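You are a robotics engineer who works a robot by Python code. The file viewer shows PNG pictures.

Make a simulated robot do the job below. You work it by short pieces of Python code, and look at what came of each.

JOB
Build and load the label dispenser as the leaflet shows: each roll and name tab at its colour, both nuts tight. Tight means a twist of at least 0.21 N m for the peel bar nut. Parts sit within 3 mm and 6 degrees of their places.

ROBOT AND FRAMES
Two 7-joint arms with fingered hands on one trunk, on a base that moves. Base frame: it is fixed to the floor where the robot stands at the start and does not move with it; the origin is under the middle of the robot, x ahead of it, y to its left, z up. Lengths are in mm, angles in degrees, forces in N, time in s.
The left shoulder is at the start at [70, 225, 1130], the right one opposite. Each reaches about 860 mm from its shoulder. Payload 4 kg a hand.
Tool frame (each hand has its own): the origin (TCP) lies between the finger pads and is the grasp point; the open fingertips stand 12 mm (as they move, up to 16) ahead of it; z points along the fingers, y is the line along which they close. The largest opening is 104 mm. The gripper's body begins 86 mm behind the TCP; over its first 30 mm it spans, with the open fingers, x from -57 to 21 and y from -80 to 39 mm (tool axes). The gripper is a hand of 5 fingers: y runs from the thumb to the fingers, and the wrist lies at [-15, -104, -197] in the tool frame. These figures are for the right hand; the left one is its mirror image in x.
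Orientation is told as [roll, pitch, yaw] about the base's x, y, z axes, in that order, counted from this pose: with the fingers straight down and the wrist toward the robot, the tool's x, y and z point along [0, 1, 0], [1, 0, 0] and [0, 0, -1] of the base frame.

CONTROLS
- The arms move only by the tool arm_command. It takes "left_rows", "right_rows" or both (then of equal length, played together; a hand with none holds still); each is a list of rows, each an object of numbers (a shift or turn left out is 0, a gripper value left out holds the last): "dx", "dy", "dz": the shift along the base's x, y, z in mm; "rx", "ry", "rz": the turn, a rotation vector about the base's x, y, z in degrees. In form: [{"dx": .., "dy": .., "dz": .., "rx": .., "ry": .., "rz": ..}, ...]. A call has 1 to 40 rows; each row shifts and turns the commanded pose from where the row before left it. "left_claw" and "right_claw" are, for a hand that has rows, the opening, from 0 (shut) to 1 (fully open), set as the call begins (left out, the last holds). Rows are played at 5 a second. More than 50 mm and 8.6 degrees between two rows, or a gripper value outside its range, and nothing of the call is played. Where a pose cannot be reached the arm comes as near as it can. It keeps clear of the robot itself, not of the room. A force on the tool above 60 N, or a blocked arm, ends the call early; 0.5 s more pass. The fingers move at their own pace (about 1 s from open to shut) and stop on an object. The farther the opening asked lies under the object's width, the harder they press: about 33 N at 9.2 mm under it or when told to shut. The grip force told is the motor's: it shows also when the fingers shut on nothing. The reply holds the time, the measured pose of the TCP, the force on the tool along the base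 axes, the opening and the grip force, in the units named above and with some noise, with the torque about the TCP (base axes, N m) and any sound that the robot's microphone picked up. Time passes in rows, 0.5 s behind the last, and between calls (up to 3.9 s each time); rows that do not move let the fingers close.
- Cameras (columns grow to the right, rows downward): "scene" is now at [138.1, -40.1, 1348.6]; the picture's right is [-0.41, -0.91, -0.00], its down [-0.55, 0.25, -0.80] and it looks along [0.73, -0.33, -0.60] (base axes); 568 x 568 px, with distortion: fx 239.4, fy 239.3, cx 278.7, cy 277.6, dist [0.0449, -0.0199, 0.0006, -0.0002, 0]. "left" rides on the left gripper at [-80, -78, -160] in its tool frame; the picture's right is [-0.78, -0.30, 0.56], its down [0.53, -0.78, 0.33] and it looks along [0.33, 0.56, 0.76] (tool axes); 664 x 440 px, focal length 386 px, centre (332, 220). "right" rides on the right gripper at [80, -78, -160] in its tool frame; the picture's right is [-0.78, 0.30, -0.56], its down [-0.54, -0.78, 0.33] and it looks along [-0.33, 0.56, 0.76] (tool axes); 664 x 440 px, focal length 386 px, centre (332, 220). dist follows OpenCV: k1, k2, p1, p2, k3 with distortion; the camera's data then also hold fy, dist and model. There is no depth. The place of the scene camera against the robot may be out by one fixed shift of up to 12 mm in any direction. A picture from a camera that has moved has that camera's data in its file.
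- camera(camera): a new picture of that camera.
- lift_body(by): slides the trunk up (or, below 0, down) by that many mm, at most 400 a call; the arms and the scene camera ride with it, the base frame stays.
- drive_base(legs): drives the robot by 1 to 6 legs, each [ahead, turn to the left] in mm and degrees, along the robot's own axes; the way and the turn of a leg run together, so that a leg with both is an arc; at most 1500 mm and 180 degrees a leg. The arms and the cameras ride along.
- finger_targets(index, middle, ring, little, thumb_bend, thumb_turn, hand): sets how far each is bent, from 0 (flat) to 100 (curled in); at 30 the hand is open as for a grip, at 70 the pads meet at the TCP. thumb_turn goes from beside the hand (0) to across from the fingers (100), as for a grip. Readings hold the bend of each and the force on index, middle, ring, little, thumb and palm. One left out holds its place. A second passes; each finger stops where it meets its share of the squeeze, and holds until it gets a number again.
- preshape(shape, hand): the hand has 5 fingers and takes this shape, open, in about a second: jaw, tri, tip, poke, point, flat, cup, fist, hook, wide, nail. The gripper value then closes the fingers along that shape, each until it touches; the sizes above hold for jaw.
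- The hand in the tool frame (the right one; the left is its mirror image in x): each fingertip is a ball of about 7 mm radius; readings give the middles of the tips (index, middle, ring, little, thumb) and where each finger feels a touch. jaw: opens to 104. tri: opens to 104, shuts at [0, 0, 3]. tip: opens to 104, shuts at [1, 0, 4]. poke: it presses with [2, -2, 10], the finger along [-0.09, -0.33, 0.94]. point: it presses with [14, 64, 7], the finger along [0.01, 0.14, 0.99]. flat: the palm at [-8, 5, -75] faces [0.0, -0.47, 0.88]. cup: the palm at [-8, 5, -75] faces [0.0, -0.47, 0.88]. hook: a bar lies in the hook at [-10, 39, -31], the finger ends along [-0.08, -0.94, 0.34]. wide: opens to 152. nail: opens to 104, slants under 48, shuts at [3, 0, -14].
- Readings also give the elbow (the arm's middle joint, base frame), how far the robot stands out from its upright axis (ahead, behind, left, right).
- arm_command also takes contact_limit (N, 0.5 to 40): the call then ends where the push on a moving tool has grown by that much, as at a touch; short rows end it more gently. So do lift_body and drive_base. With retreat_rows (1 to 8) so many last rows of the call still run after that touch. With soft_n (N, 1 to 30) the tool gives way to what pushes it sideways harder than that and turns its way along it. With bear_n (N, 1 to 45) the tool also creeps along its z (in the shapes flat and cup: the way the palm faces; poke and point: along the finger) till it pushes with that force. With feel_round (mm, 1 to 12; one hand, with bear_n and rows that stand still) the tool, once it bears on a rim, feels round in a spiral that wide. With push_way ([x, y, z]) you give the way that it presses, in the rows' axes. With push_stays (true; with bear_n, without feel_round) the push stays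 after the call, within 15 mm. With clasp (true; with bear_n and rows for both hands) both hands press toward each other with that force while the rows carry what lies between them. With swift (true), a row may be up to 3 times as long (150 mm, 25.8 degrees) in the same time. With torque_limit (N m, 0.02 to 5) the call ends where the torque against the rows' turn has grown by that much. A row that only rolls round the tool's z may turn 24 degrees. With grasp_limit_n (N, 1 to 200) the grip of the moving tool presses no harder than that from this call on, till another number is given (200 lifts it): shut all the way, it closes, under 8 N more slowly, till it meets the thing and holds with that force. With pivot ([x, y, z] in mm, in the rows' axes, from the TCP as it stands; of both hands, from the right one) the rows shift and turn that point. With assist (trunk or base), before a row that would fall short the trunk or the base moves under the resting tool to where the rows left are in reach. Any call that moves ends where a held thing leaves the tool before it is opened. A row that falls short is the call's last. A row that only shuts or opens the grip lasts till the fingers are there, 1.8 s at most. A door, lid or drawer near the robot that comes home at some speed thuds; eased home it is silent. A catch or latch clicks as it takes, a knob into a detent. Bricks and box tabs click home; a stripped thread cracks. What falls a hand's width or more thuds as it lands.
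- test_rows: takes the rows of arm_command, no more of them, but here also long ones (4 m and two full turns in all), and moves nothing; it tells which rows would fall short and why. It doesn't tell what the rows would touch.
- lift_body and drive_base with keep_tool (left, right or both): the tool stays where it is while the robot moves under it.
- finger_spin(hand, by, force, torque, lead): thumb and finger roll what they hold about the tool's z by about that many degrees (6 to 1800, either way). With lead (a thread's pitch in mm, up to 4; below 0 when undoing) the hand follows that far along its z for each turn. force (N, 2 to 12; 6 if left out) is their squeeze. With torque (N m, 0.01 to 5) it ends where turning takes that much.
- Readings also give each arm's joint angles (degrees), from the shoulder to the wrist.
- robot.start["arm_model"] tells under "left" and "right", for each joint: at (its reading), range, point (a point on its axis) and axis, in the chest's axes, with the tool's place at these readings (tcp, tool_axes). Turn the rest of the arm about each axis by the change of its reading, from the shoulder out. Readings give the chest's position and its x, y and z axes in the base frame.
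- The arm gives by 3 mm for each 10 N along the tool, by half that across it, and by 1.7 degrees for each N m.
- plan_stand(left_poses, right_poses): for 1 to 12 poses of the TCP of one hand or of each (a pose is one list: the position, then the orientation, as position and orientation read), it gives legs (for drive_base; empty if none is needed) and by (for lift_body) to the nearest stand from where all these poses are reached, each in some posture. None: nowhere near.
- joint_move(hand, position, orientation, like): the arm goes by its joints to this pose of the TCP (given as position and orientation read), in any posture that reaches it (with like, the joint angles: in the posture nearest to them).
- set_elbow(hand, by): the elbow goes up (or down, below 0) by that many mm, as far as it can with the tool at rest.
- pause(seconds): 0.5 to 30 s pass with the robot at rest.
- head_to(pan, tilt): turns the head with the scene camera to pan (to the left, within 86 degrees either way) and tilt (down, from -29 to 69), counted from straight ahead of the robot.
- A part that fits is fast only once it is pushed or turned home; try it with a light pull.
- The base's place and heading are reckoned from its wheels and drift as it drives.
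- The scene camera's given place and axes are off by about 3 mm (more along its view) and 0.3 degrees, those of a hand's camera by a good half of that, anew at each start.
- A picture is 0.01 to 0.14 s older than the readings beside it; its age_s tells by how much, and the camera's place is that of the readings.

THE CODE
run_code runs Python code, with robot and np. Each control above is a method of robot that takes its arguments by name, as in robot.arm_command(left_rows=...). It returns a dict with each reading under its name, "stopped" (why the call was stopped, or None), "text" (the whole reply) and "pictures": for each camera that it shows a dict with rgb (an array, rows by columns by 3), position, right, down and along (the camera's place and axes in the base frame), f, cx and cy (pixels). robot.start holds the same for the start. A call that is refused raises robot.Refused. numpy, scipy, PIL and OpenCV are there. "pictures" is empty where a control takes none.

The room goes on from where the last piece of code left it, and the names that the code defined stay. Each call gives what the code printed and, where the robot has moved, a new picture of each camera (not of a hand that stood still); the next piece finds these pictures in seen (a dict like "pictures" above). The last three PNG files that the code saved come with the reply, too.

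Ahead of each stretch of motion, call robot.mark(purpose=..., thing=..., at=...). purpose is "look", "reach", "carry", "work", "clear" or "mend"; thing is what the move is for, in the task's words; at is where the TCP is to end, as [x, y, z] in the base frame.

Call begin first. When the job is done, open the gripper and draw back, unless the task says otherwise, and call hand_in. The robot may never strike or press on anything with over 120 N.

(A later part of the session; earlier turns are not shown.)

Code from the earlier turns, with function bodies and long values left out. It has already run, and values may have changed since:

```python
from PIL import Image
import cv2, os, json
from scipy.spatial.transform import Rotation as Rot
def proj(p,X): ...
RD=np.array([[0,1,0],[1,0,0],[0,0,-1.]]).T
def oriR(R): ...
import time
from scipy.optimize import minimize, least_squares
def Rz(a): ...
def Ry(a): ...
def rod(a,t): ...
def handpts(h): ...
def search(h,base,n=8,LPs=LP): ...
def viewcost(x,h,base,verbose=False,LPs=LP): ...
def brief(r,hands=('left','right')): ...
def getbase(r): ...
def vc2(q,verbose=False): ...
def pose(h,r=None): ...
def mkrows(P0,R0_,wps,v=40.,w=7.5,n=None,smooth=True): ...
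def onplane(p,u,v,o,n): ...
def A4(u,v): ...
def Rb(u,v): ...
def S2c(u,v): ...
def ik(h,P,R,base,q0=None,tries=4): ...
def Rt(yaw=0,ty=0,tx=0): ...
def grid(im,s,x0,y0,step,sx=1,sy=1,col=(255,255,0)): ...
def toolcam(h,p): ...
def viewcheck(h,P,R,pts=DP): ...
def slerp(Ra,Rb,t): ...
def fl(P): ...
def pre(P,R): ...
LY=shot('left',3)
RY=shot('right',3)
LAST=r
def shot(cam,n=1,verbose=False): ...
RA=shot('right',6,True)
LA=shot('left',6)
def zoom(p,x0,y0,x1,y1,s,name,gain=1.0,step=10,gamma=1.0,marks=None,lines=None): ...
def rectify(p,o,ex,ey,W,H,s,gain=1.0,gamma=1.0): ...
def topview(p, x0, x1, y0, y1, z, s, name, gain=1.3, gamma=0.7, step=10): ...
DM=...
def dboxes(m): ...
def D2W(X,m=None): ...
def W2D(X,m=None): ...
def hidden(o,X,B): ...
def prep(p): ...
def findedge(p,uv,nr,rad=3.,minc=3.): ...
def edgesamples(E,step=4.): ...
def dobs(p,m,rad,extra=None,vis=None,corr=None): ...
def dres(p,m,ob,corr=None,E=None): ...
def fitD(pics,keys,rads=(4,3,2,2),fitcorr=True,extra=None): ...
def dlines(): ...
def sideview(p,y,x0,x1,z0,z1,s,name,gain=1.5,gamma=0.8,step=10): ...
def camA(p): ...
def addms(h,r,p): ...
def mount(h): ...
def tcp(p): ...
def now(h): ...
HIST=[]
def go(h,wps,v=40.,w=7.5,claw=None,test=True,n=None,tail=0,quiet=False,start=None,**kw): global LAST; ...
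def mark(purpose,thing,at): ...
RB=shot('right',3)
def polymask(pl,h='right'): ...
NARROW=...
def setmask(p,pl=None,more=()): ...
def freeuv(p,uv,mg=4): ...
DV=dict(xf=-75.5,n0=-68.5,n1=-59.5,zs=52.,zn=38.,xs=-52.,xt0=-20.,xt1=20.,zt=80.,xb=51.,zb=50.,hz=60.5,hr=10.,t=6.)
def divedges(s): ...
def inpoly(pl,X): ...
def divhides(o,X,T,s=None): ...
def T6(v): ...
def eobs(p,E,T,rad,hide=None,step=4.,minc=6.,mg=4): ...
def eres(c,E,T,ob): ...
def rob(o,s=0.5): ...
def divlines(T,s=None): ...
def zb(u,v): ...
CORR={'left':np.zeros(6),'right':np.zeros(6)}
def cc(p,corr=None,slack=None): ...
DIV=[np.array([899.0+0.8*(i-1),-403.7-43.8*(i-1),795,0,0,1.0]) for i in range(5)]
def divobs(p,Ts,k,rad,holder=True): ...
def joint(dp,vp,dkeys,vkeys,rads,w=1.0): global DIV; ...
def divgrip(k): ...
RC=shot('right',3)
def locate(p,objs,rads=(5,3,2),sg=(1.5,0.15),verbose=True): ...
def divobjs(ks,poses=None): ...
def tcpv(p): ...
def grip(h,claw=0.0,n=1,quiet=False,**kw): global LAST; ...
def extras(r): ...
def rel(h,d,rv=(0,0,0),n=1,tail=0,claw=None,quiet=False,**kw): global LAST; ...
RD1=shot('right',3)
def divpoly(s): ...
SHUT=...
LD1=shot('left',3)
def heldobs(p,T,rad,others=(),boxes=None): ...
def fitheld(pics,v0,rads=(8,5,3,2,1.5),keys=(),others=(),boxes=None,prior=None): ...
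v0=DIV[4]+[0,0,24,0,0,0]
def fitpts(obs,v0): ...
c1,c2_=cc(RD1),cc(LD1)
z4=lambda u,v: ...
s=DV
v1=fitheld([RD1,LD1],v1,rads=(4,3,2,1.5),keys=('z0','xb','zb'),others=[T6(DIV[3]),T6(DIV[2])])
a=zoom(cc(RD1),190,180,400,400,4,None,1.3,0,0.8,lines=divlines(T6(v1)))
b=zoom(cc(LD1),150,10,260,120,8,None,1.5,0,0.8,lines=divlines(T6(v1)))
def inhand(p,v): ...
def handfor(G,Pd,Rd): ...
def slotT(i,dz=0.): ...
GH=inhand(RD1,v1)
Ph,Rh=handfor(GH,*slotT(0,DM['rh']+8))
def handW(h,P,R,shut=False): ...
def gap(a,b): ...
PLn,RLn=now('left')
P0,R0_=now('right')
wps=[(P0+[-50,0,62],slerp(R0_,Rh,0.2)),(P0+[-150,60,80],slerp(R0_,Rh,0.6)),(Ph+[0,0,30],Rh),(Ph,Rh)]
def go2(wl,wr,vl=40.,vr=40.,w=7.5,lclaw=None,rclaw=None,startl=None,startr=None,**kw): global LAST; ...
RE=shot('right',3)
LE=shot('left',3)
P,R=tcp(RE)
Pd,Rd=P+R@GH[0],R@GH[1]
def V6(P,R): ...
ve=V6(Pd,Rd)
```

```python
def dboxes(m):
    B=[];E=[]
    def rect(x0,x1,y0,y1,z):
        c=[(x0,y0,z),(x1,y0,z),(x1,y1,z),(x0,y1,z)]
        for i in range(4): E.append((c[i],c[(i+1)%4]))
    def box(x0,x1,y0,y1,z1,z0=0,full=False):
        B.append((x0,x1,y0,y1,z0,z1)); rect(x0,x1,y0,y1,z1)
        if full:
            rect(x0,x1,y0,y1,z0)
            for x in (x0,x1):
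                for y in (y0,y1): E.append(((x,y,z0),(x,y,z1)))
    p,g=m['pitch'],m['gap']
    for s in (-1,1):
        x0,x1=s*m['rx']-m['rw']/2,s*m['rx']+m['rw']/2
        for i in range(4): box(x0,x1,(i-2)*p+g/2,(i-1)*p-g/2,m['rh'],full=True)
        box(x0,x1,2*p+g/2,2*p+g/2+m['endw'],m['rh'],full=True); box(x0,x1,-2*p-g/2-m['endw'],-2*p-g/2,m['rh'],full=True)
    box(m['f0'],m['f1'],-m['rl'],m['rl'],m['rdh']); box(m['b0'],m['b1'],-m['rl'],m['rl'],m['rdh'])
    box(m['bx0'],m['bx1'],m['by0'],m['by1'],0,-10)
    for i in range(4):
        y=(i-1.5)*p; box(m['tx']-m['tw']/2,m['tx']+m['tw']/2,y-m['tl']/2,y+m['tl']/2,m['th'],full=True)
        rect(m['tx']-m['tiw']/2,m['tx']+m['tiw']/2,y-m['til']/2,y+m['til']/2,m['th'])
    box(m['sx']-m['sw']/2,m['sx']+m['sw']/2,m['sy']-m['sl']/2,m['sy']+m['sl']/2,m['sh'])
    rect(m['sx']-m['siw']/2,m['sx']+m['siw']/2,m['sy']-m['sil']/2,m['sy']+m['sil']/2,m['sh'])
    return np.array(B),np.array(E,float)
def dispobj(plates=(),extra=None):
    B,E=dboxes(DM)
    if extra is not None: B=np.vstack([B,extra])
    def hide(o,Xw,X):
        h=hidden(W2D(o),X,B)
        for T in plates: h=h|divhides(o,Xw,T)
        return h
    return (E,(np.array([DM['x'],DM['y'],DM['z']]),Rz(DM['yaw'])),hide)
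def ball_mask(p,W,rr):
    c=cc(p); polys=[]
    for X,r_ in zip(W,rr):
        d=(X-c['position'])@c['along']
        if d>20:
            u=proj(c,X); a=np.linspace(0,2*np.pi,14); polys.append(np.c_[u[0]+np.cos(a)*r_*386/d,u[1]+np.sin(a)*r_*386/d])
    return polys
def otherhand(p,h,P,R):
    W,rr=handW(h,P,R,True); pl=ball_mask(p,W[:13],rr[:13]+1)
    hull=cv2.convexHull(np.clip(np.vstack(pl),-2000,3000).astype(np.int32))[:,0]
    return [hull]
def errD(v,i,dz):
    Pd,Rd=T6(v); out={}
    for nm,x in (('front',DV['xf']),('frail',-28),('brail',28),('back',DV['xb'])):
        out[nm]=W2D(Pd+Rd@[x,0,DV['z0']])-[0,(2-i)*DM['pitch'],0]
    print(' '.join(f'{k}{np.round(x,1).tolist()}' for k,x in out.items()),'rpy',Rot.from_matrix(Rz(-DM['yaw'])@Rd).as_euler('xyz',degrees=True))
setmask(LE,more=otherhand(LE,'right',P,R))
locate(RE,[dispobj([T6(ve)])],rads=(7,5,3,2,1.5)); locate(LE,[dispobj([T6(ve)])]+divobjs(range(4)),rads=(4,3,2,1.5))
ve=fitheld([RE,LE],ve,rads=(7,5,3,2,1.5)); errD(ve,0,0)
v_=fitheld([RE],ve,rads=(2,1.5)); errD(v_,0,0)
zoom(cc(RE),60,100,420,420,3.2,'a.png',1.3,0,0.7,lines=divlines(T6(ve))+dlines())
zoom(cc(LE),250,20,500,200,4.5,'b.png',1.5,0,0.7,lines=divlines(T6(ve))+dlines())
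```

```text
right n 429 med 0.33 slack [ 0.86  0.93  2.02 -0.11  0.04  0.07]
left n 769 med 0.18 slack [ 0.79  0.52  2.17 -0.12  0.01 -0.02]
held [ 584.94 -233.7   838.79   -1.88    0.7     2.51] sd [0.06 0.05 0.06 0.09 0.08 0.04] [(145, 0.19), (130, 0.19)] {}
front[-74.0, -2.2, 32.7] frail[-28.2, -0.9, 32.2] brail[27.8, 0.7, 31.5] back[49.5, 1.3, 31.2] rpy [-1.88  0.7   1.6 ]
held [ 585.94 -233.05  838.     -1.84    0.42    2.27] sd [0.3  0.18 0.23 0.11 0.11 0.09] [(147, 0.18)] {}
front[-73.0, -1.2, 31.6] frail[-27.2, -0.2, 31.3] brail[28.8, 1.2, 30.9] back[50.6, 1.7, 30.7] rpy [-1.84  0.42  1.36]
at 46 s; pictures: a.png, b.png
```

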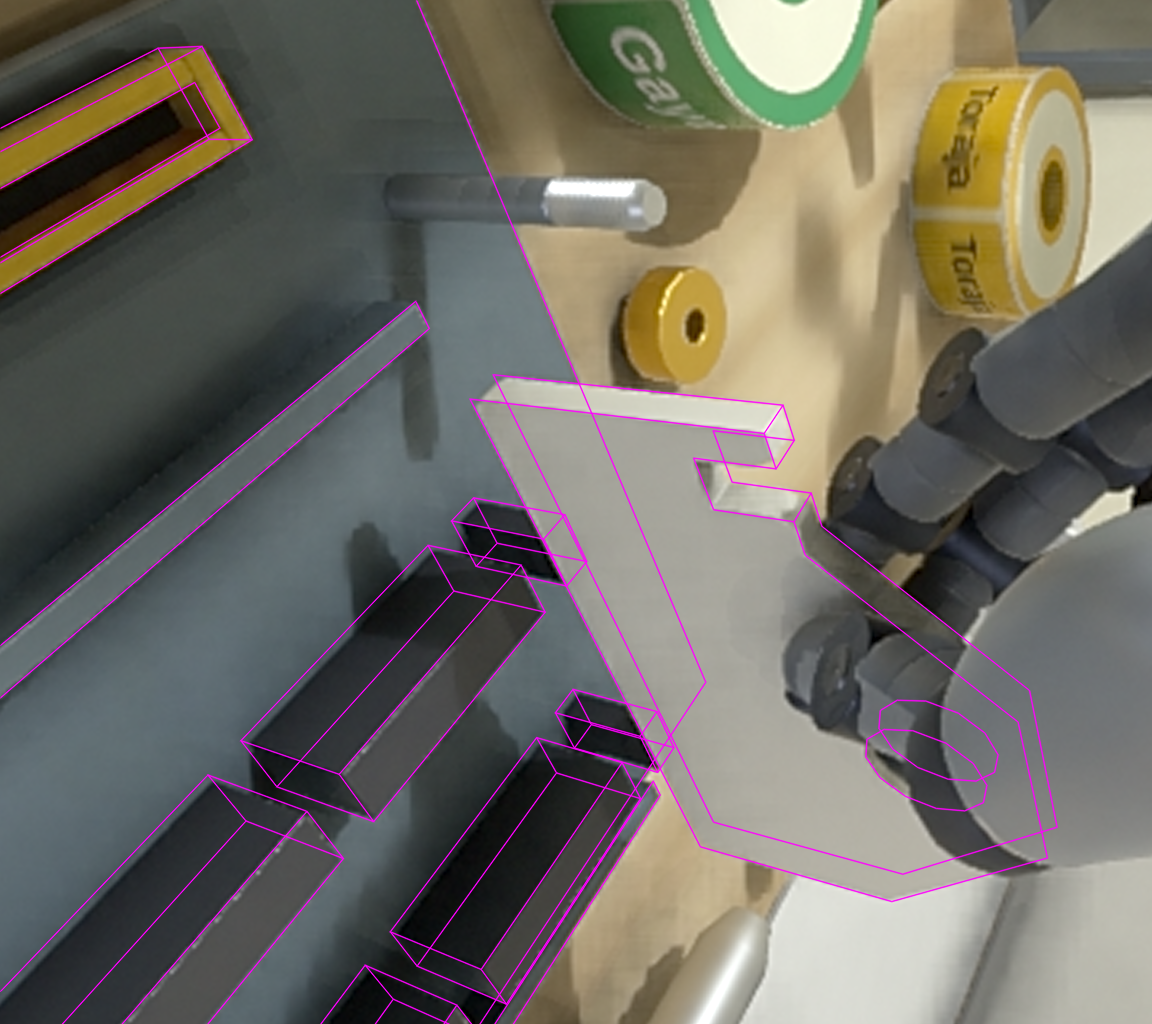

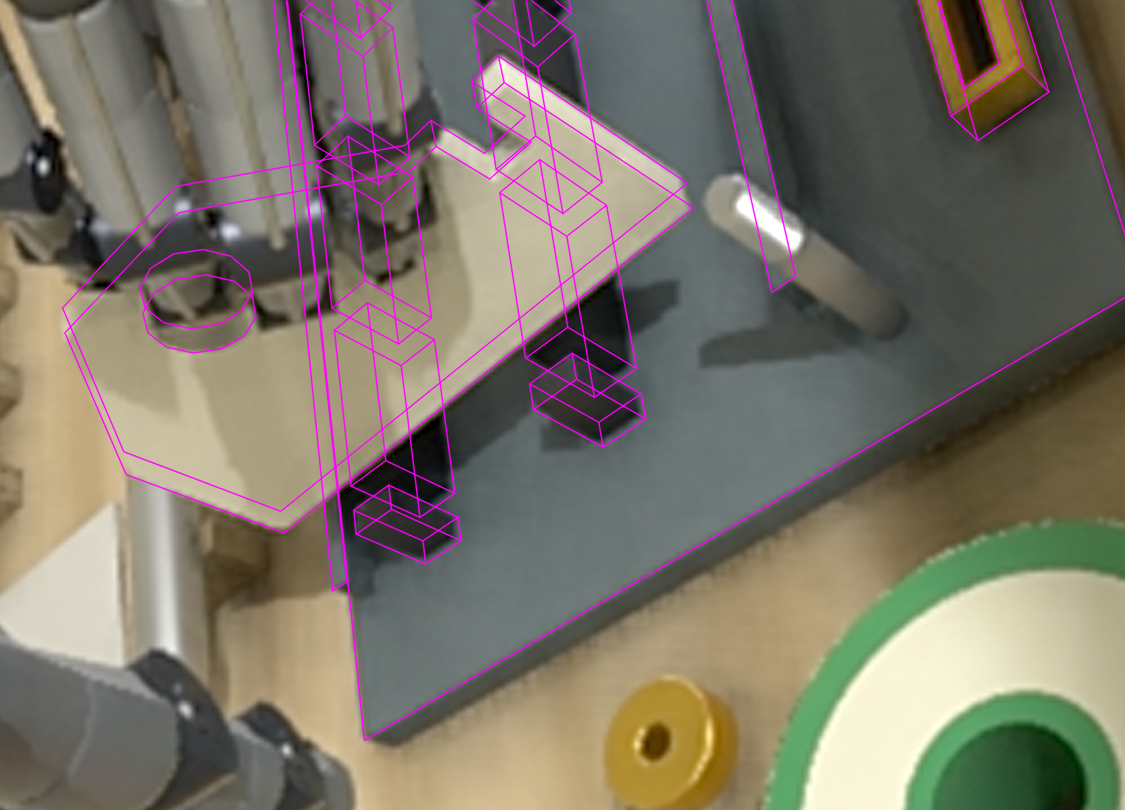

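```python
from scipy.sparse import lil_matrix
def bundle(items,dkeys,vkeys,rads,free=()):
    """items: list of (picture, list of object names); names: 'D', ('V',k) ; VP holds poses of plates"""
    for rad in rads:
        obs=[]
        for p,names in items:
            Ts={n:T6(VP[n]) for n in names if n!='D'}; o={}
            for n in names:
                if n=='D': E,T,hd=dispobj(list(Ts.values()),p.get('extra')); o[n]=eobs(p,E,T,rad,hd,step=4.,minc=3.)
                else:
                    def hide(oo,Xw,X,n=n):
                        h=(X[:,2]<14) if n.startswith('t') else np.zeros(len(X),bool)
                        for T in Ts.values(): h=h|divhides(oo,Xw,T)
                        return h|hidden(W2D(oo),W2D(Xw),dboxes(DM)[0])
                    o[n]=eobs(p,divedges(DV),Ts[n],rad,hide,step=3.,minc=4.)
            obs.append(o)
        vn=sorted({n for _,ns in items for n in ns if n!='D'}); n1,n2=len(dkeys),len(vkeys)
        x0=np.r_[[DM[k] for k in dkeys],[DV[k] for k in vkeys],np.ravel([VP[n] for n in vn]),CORR['left'],CORR['right'],np.ravel([p.get('slack',np.zeros(6)) for p,_ in items])]
        def un(x):
            m=dict(DM); m.update(zip(dkeys,map(float,x[:n1]))); s=dict(DV); s.update(zip(vkeys,map(float,x[n1:n1+n2])))
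            o=n1+n2; V=dict(zip(vn,x[o:o+6*len(vn)].reshape(-1,6))); o+=6*len(vn)
            return m,s,V,{'left':x[o:o+6],'right':x[o+6:o+12]},x[o+12:].reshape(-1,6)
        def res(x,parts=False):
            m,s,V,C,SL=un(x); E=dboxes(m)[1]; Ev=divedges(s); out=[]; TD=(np.array([m['x'],m['y'],m['z']]),Rz(m['yaw'])); Ts={n:T6(v) for n,v in V.items()}
            for (p,_),o,sl in zip(items,obs,SL):
                c=cc(p,C[p['cam']],sl); out.append(np.concatenate([eres(c,E,TD,ob) if n=='D' else eres(c,Ev,Ts[n],ob) for n,ob in o.items()]))
            if parts: return out
            out=[rob(o) for o in out]; w=1.0
            out+=[C[h]/np.array([1.5]*3+[0.17]*3)*w for h in C]+[np.ravel(SL/np.array([.7]*3+[.08]*3))*w,(x[:n1+n2]-x0[:n1+n2])*0.1]
            tz=[V[n][2] for n in vn if n.startswith('t')]
            if tz: out+=[(np.array(tz)-np.mean(tz))*5]+[V[n][3:5]*[1,5] for n in vn if n.startswith('t')]
            return np.concatenate(out)
        r=least_squares(res,x0,max_nfev=8)
        m,s,V,C,SL=un(r.x); DM.update(m); DV.update(s); VP.update({k:v.copy() for k,v in V.items()}); CORR.update({k:v.copy() for k,v in C.items()})
        for (p,_),sl in zip(items,SL): p['slack']=sl.copy()
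    print([float(np.median(np.abs(o)).round(2)) for o in res(r.x,True)])
    print({k:round(DM[k],2) for k in dkeys}); print({k:round(DV[k],2) for k in vkeys}); print(CORR); print(SL); print(V)
VP={f't{k}':DIV[k].copy() for k in range(5)}; VP['h1']=v1.copy(); VP['h2']=ve.copy()
T5=[f't{k}' for k in range(5)]
ITEMS=[(RA,['D']),(LA,['D']+T5),(RY,['D']+T5),(LY,['D']+T5),(RB,T5),(RC,T5),(RD1,T5[:4]+['h1']),(RE,['D','h2']),(LE,['D','h2']+T5[:4])]
t0=time.time()
bundle(ITEMS,list(DM),[k for k in DV if k!='hz'],(2.5,1.5)); print(time.time()-t0)
errD(VP['h2'],0,0)
```

```text
[0.21, 0.16, 0.19, 0.12, 0.13, 0.17, 0.11, 0.23, 0.16]
{'x': 587.65, 'y': -338.19, 'z': 806.86, 'yaw': 0.91, 'pitch': 52.14, 'gap': 7.28, 'rx': 28.1, 'rw': 11.88, 'rh': 21.5, 'endw': 5.98, 'f0': -80.34, 'f1': -74.86, 'b0': 50.53, 'b1': 55.72, 'rl': 114.36, 'rdh': 9.9, 'bx0': -135.42, 'bx1': 60.64, 'by0': -165.7, 'by1': 150.15, 'tx': -123.34, 'tw': 13.94, 'tl': 48.01, 'th': 9.05, 'tiw': 6.95, 'til': 41.17, 'sx': 0.72, 'sy': -141.29, 'sw': 37.09, 'sl': 23.24, 'sh': 12.23, 'siw': 29.19, 'sil': 15.06}
{'xf': -74.05, 'n0': -67.1, 'n1': -57.33, 'zs': 51.33, 'zn': 37.44, 'xs': -50.03, 'xt0': -19.79, 'xt1': 19.98, 'zt': 79.49, 'xb': 49.88, 'zb': 43.69, 'hr': 10.85, 't': 5.97, 'z0': -0.27}
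{'left': array([ 1.01, -0.76,  1.18, -0.03,  0.16, -0.04]), 'right': array([-0.32, -0.03, -1.01,  0.1 , -0.24, -0.03])}
[[ 0.51 -0.17 -1.55  0.09  0.   -0.01]
 [-0.11 -0.44 -0.35  0.05 -0.04  0.03]
 [-0.14  0.55 -0.11 -0.05 -0.01 -0.01]
 [ 0.26  0.04 -0.3   0.04  0.06 -0.02]
 [-0.72  0.04  0.63 -0.02 -0.09 -0.  ]
 [ 0.32 -0.1   0.17  0.04 -0.01 -0.06]
 [-0.19 -0.65 -0.23  0.01 -0.01  0.03]
 [ 0.15  0.32  0.86 -0.05  0.05  0.05]
 [ 0.07  0.23  0.91 -0.09  0.02 -0.01]]
{'h1': array([ 900.46, -539.15,  818.73,    3.67,   -2.32,  -12.88]), 'h2': array([ 585.59, -234.24,  838.32,   -2.18,    0.83,    2.56]), 't0': array([ 895.99, -358.88,  793.21,   -0.04,   -0.01,    0.87]), 't1': array([ 896.82, -402.71,  793.13,    0.14,    0.02,    0.91]), 't2': array([ 897.64, -446.96,  793.06,    0.05,    0.  ,    0.9 ]), 't3': array([ 898.38, -491.43,  793.06,   -0.11,   -0.  ,    0.67]), 't4': array([ 899.45, -535.42,  793.02,    0.06,   -0.08,    0.86])}
28.395490169525146
front[-74.4, -2.5, 32.3] frail[-28.4, -1.1, 31.6] brail[27.6, 0.5, 30.8] back[49.4, 1.1, 30.5] rpy [-2.18  0.83  1.64]
at 46 s; pictures: none, as the robot has not moved
```

```python
def relrows(Ptcp,Tobj,targets,ns):
    """rows that bring the held object from Tobj through the target poses"""
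    Pd,Rd=Tobj; rows=[]; P=np.array(Ptcp,float)
    for (Pt,Rt_),n in zip(targets,ns):
        dR=Rt_@Rd.T; Pn=dR@(P-Pd)+Pt
        rv=Rot.from_matrix(dR).as_rotvec(degrees=True)
        rows+=[dict(zip(('dx','dy','dz','rx','ry','rz'),[float(t) for t in np.r_[Pn-P,rv]/n]))]*n
        P,Pd,Rd=Pn,Pt,Rt_
    return rows
def play(h,rows,claw=None,**kw):
    global LAST
    a={h+'_rows':rows}; a.update(kw)
    if claw is not None: a[h+'_claw']=float(claw)
    r=robot.arm_command(**a); LAST=r; HIST.append(r); brief(r,[h]); extras(r); return r
rows=relrows(tcpv(RE)[0],T6(VP['h2']),[slotT(0,DM['rh']+3),slotT(0,13)],[2,4])
r=play('right',rows,contact_limit=4)
def look_held(GH,plates=(),i=0,leftp=True):
    Rp=shot('right',2); setmask(Rp,SHUT); P,R=tcp(Rp); v=V6(P+R@GH[0],R@GH[1]); pics=[Rp]
    locate(Rp,[dispobj([T6(v)]+list(plates))],rads=(6,4,2,1.5),verbose=False)
    P,R=tcpv(Rp); v=V6(P+R@GH[0],R@GH[1])
    if leftp:
        Lp=shot('left',2); setmask(Lp,more=otherhand(Lp,'right',P,R)); Lp['slack']=LE['slack'].copy()
        locate(Lp,[dispobj([T6(v)]+list(plates))],rads=(3,2,1.5),verbose=False); pics.append(Lp)
    v=fitheld(pics,v,rads=(8,6,4,3,2,1.5),others=plates,boxes=dboxes(DM)[0]); errD(v,i,0)
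    ims=[zoom(cc(Rp),130,150,410,400,3.4,None,1.3,0,0.7,lines=divlines(T6(v)))]
    if leftp:
        u=proj(cc(Lp),v[:3]+[-10,0,30]); x0,y0=int(u[0]-85),int(u[1]-85); ims.append(zoom(cc(Lp),x0,y0,x0+170,y0+170,5,None,1.5,0,0.7,lines=divlines(T6(v))))
    Image.fromarray(np.hstack(ims)).save('a.png')
    return Rp,v
GH=inhand(RE,VP['h2'])
RF,vf=look_held(GH)
```

```text
t=48.0 stopped=stopped in row 5 (right hand): the force on the tool changed by as much as was asked; the commanded pose now lies on the row's line, as far along as the tool got base=[111.3, -342.1, 9.4] chest=[112.4, -343.7, 1198.6]
 right: P=[552.8, -234.1, 883.8] o=[-37.4, 1.8, 103.4] F=[0.4, -0.1, 1.3] M=[-0.02, 0.03, 0.03] w=0.0 gf=33.3 ff=[20.8, 8.0, 3.7, 0.0, 32.7, 0.0] q=[33.9, 23.7, -59.4, 120.2, 29.6, -65.2, -34.8]
   right_touch : [[7.3, 4.1, 4.2], [-11.3, 0.8, 3.0], [-27.0, -0.5, 0.0], None, [-0.5, -2.7, 2.8]]
   stopped in row 5 (right hand) : the force on the tool changed by as much as was asked; the commanded pose now lies on the row's line, as far along as the tool got
held [ 585.15 -234.4   829.08   -1.06    0.47    2.21] sd [0.06 0.05 0.06 0.09 0.07 0.04] [(146, 0.16), (124, 0.16)] {}
front[-74.9, -2.1, 22.6] frail[-28.8, -1.1, 22.2] brail[27.1, 0.2, 21.7] back[49.0, 0.7, 21.5] rpy [-1.06  0.47  1.29]
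at 48 s; pictures: scene, right, a.png
```

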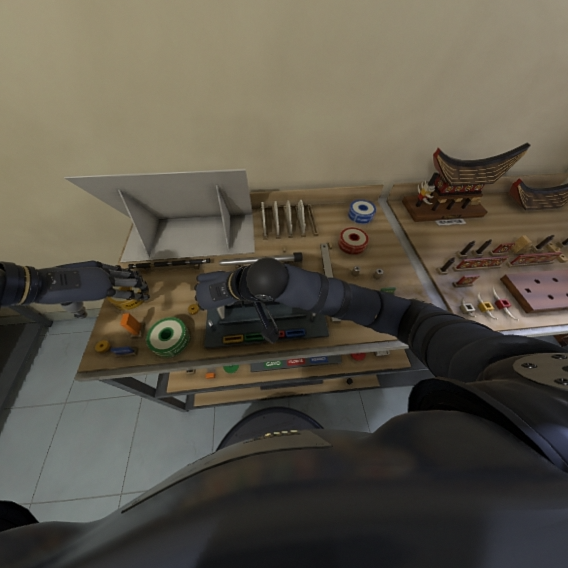

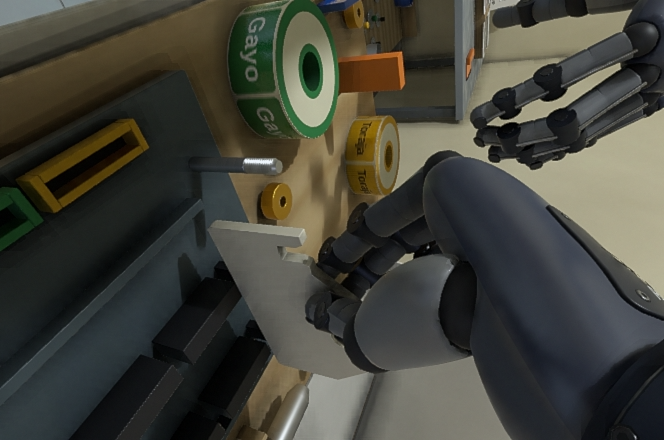

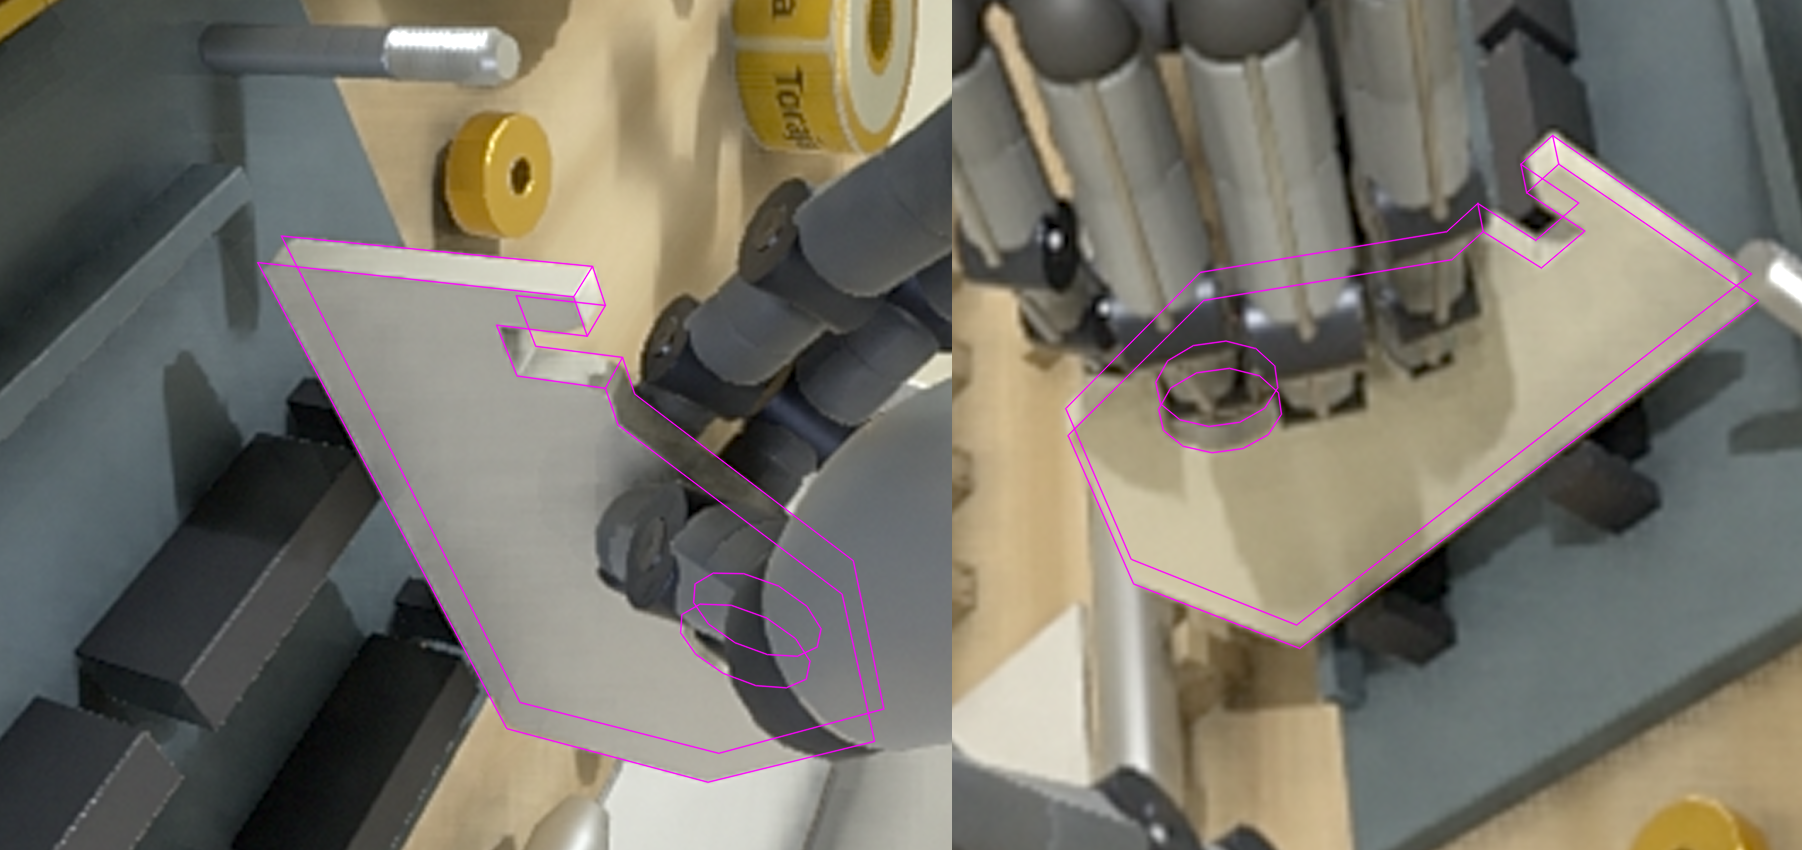

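```python
mark('work','divider',handfor(GH,*slotT(0))[0])
rows=relrows(tcpv(RF)[0],T6(vf),[slotT(0,21.9)],[2])+[{'dx':0.0}]*3
print(rows[0])
r=play('right',rows,bear_n=3,push_way=[0,0,-1])
GH=inhand(RF,vf)
RG,vg=look_held(GH)
```

```text
{'dx': 0.17158732646475983, 'dy': 0.1210351170655457, 'dz': -0.15780145773055665, 'rx': 0.538532461741416, 'ry': -0.22079113047382012, 'rz': -0.6482351234090383}
t=49.3 stopped=None base=[111.3, -342.1, 9.4] chest=[112.6, -343.7, 1198.6]
 right: P=[553.2, -234.7, 881.4] o=[-38.2, 0.9, 102.1] F=[0.6, -0.4, -0.8] M=[0.0, 0.0, 0.01] w=0.0 gf=33.5 ff=[20.3, 7.2, 4.0, 0.0, 31.5, 0.1] q=[32.6, 23.7, -59.3, 120.4, 27.3, -64.1, -33.7]
   left_mean force : [-0.22, 0.25, -0.16]
   right_mean force : [0.11, -0.08, 0.09]
   right_touch : [[6.7, 4.2, 4.0], [-10.3, 1.0, 3.4], [-27.4, -1.1, 0.1], None, [-0.4, -2.9, 3.8]]
held [ 586.09 -233.73  827.74    0.21    0.17    0.65] sd [0.06 0.05 0.06 0.09 0.07 0.04] [(146, 0.2), (118, 0.2)] {}
front[-73.9, 0.5, 20.8] frail[-27.9, 0.3, 20.7] brail[28.1, 0.1, 20.5] back[50.0, -0.0, 20.5] rpy [ 0.21  0.17 -0.26]
at 49 s; pictures: scene, a.png
```

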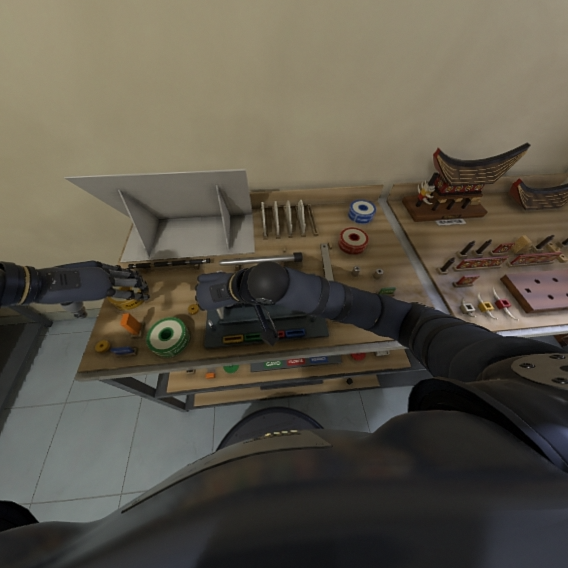

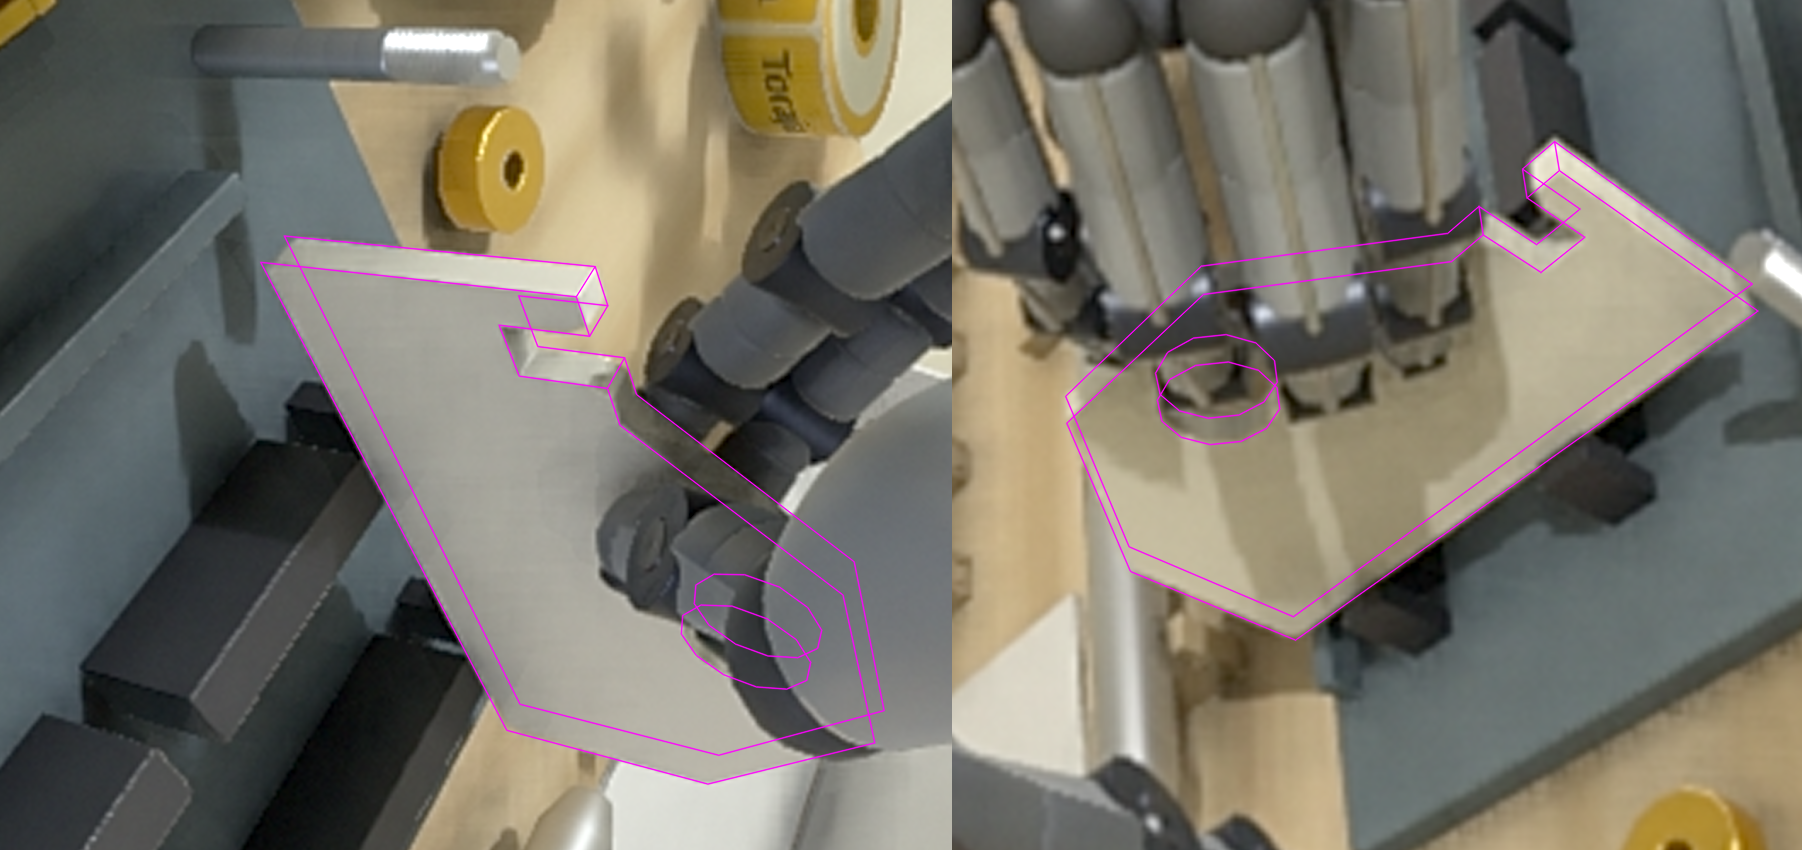

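```python
r=rel('right',[0,0,-23],n=5,contact_limit=6)
RG,vg=look_held(GH)
```

```text
t=50.8 stopped=None base=[111.3, -342.1, 9.4] chest=[112.4, -343.7, 1198.7]
 right: P=[552.3, -233.4, 861.4] o=[-38.4, 0.6, 102.2] F=[-0.5, -0.2, 5.1] M=[-0.02, 0.04, -0.01] w=0.0 gf=32.7 ff=[20.3, 7.8, 4.4, 0.0, 32.7, 0.0] q=[30.6, 24.3, -60.2, 118.5, 25.6, -60.5, -34.5]
   right_touch : [[5.8, 4.5, 4.0], [-10.3, 1.5, 2.6], [-27.0, -0.8, 0.2], None, [-0.7, -2.4, 2.4]]
held [ 585.7  -233.77  807.8     0.21    0.34    0.78] sd [0.08 0.07 0.09 0.1  0.1  0.05] [(109, 0.2), (98, 0.17)] {}
front[-74.3, 0.3, 1.1] frail[-28.3, 0.2, 0.8] brail[27.7, 0.1, 0.5] back[49.6, 0.0, 0.4] rpy [ 0.21  0.34 -0.13]
at 51 s; pictures: scene, right, a.png
```

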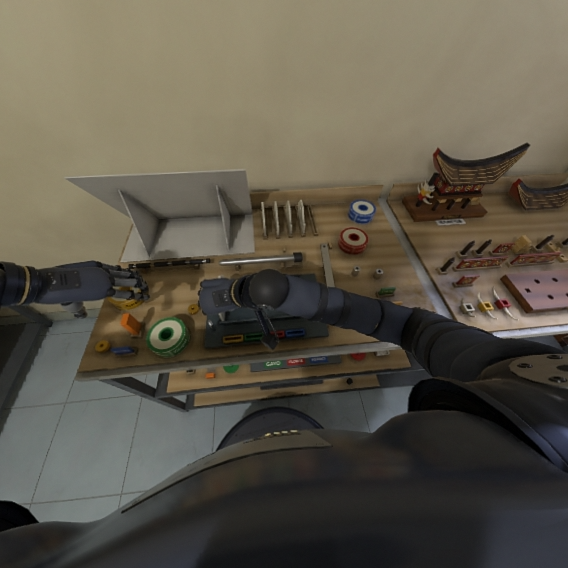

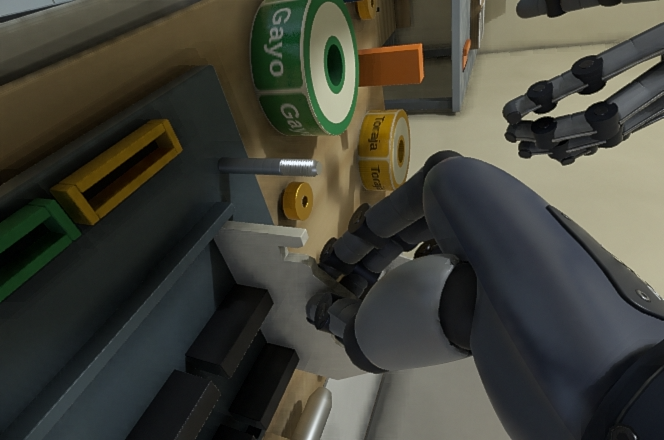

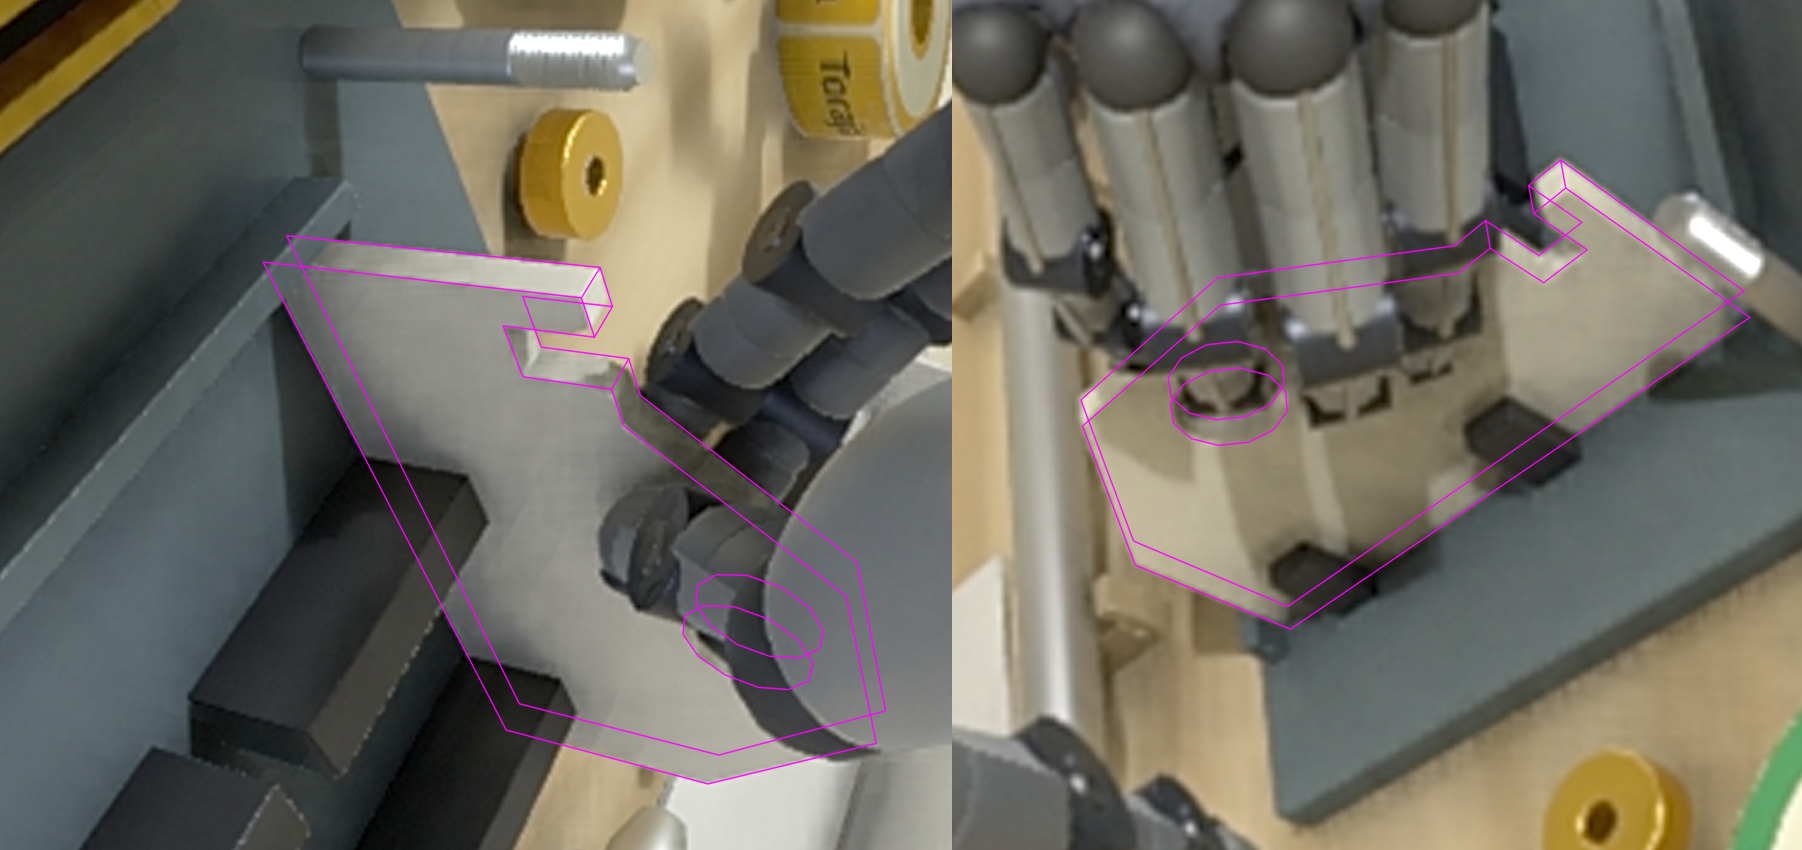

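```python
r=rel('right',[0,0,-2.3],n=1,tail=1)
def divgrip(k,pre=0.5):
    P,R=T6(VP[f't{k}']); R=Rz(0.88)
    Rg=slerp(R@Ry(-40)@Rz(90)@RD,R@Rz(11.3)@Ry(-38.5)@Rz(90)@RD,pre)
    return P+R@np.array([-33,-0.3,54.5]),Rg
UP=Rz(0.9)@np.array([-np.sin(np.radians(35)),0,np.cos(np.radians(35))])
def release_and_next(k,pre=0.5):
    P0,R0_=now('right'); G,Rg=divgrip(k,pre)
    mark('clear','divider',P0+UP*35)
    grip('right',0.17,quiet=True)
    mark('reach','divider',G)
    P0,R0_=now('right')
    W1=P0+UP*32; W2=np.array([P0[0]+10,P0[1]-0.12*(P0[1]-G[1]),925.]); W3=G+UP*70+[-25,0,5]
    return go('right',[(W1,R0_),(W2,R0_),(W3,Rg),(G+UP*32,Rg),(G,Rg)],v=[18,35,48,25,12])
print(r['right_ft_force'])
if 6<r['right_ft_force'][2]<20:
    r=release_and_next(3); extras(r)
    RH=shot('right',2); setmask(RH,NARROW); DIV=[VP[f't{k}'] for k in range(5)]; locate(RH,divobjs(range(4)))
    P,R=tcpv(RH); print('TCP seen',P,'want',divgrip(3)[0])
```

```text
t=51.3 stopped=None base=[111.3, -342.1, 9.4] chest=[111.9, -344.3, 1199.4]
 right: P=[552.1, -233.0, 861.1] o=[-38.6, 0.5, 102.2] F=[0.6, -1.1, 9.7] M=[-0.05, -0.05, -0.03] w=0.0 gf=33.0 ff=[20.4, 7.8, 4.5, 0.1, 34.0, 0.1] q=[30.5, 24.2, -60.3, 118.4, 25.3, -60.3, -34.5]
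   right_touch : [[5.7, 3.8, 3.8], [-10.5, 0.3, 2.7], [-27.5, -1.1, -0.8], None, [-0.9, -3.0, 2.8]]
[0.6, -1.1, 9.7]
t=56.9 stopped=None base=[111.3, -342.1, 9.4] chest=[113.1, -344.4, 1198.4]
 right: P=[866.1, -492.1, 843.4] o=[-39.0, 0.2, 96.3] F=[0.1, -0.2, -0.2] M=[-0.02, -0.02, 0.01] w=18.5 gf=0.0 ff=[0.0, 0.0, 0.1, 0.1, 0.1, 0.1] q=[49.5, 33.4, -41.7, 56.5, 89.0, -51.0, -106.1]
  true [ 864.59 -490.92  843.41] [-38.98   0.21  96.38] err [-0.8   1.31 -4.16]
right n 206 med 0.19 slack [-1.09  0.65  0.11 -0.01 -0.01  0.03]
TCP seen [ 864.9  -491.71  842.38] want [ 865.39 -492.23  847.56]
at 57 s; pictures: scene, right
```

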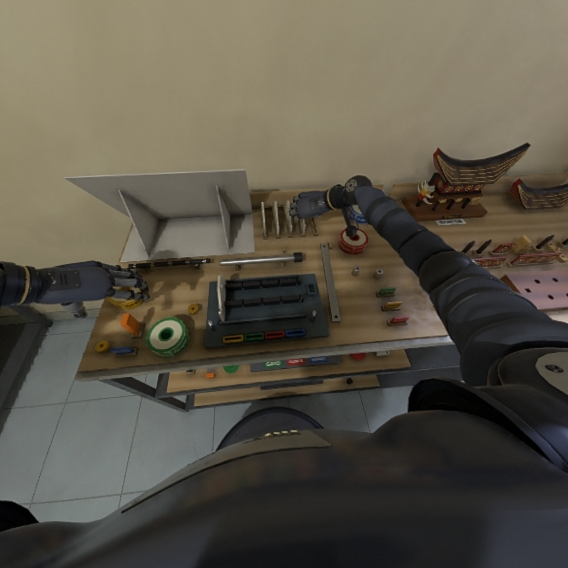

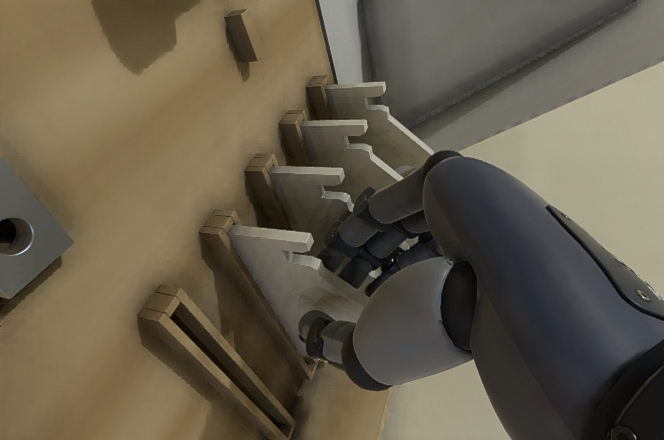

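```python
GH=inhand(RG,vg); print('GH',GH[0],oriR(GH[1].T))
PLATES=[slotT(0)]
def est(h):
    P,R=now(h); Pr,Rr=pose(h)
    return (P+Pr)/2,slerp(R,Rr,0.5)
def carry_div(i,dz0=0.,lift=((0,0,22),(-50,0,62))):
    mark('reach','divider',now('right')[0])
    rows=[{'dz':float(dz0)}] if dz0 else []
    r=play('right',rows+[{'dx':0.0}],claw=0.0)
    if r['right_grip_force']<20 or r['right_finger forces'][4]<15: raise RuntimeError('no grip')
    P0,R0_=est('right'); Ph,Rh=handfor(GH,*slotT(i,DM['rh']+6))
    mark('carry','divider',handfor(GH,*slotT(i))[0])
    mid=np.array([P0[0]-150,P0[1]+0.25*(Ph[1]-P0[1]),P0[2]+80])
    wps=[(P0+lift[0],R0_),(P0+lift[1],slerp(R0_,Rh,0.4)),(mid,Rh),(Ph+[0,0,30],Rh),(Ph,Rh)]
    return go('right',wps,v=[11,32,45,45,12],start=(P0,R0_),tail=1)
r=carry_div(1,4.)
Rp,vp=look_held(GH,PLATES,1)
```

```text
GH [ 6.61 -6.61 63.19] [-38.61   0.53 101.44]
t=57.8 stopped=None base=[111.3, -342.1, 9.4] chest=[113.2, -344.3, 1198.4]
 right: P=[866.5, -491.9, 846.8] o=[-39.0, 0.3, 96.3] F=[-0.3, -0.7, 1.1] M=[-0.03, 0.01, -0.03] w=2.0 gf=4.9 ff=[0.5, 1.1, 0.3, 0.0, 1.9, 0.0] q=[49.8, 33.5, -41.7, 56.8, 88.8, -51.3, -105.6]
   right_touch : [[6.6, 1.8, 4.4], [-9.8, 0.2, 4.1], None, None, [-0.5, -4.7, 3.2]]
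Traceback (most recent call last):
  File "code54", line 17, in <module>
    r=carry_div(1,4.)
  File "code54", line 11, in carry_div
    if r['right_grip_force']<20 or r['right_finger forces'][4]<15: raise RuntimeError('no grip')
                                                                   ^^^^^^^^^^^^^^^^^^^^^^^^^^^^^
RuntimeError: no grip
at 58 s; pictures: scene, right
```

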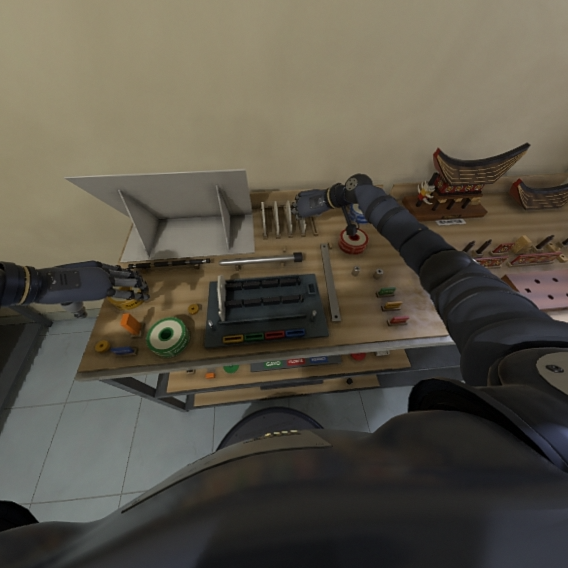

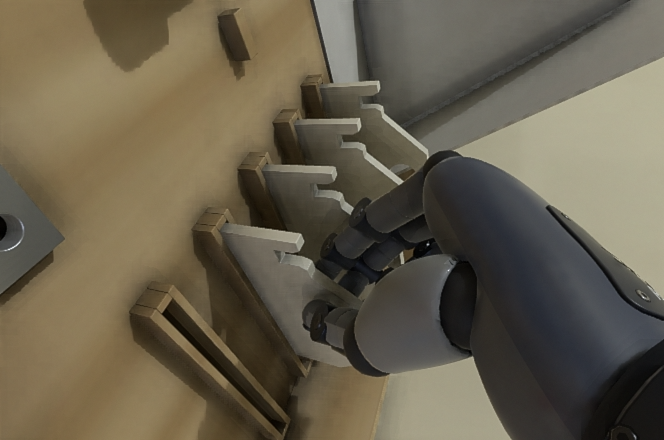

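```python
r=carry_div(1)
Rp,vp=look_held(GH,PLATES,1)
```

```text
t=58.4 stopped=None base=[111.3, -342.1, 9.4] chest=[113.3, -344.4, 1198.4]
 right: P=[866.6, -492.4, 846.8] o=[-39.0, 0.4, 96.2] F=[1.3, -0.4, 0.0] M=[-0.05, -0.02, 0.1] w=0.5 gf=32.8 ff=[16.3, 8.0, 5.8, 0.1, 31.1, 0.0] q=[49.8, 33.6, -41.7, 56.8, 88.8, -51.3, -105.7]
   left_mean force : [0.2, -0.11, 0.09]
   right_mean force : [0.35, -0.42, 0.4]
   right_touch : [[7.4, 2.9, 3.5], [-10.2, 1.1, 2.8], [-25.9, -1.3, 1.2], None, [0.3, -3.4, 1.7]]
t=62.5 stopped=None base=[111.3, -342.1, 9.4] chest=[113.3, -344.3, 1198.4]
 right: P=[551.5, -285.8, 888.4] o=[-38.3, 0.6, 102.6] F=[0.3, 0.0, -0.5] M=[-0.02, 0.02, -0.03] w=0.1 gf=32.7 ff=[18.5, 9.5, 3.2, 0.0, 31.4, 0.1] q=[30.5, 33.5, -55.7, 126.9, 32.7, -61.4, -35.8]
  true [ 550.35 -287.94  885.82] [-38.4    0.63 102.71] err [-1.39 -1.5  -2.26]
   right_touch [[6.8, 5.1, 4.6], [-9.6, 1.4, 3.5], [-26.1, -4.0, -1.6], None, [-0.7, -3.9, 1.4]]
held [ 582.6  -282.05  835.04    5.68   -0.1    -0.92] sd [0.07 0.06 0.07 0.08 0.08 0.04] [(151, 0.15), (91, 0.16)] {}
front[-78.2, 6.5, 27.8] frail[-32.1, 5.0, 27.9] brail[23.8, 3.2, 28.0] back[45.7, 2.5, 28.0] rpy [ 5.68 -0.1  -1.83]
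at 62 s; pictures: scene, right, a.png
```

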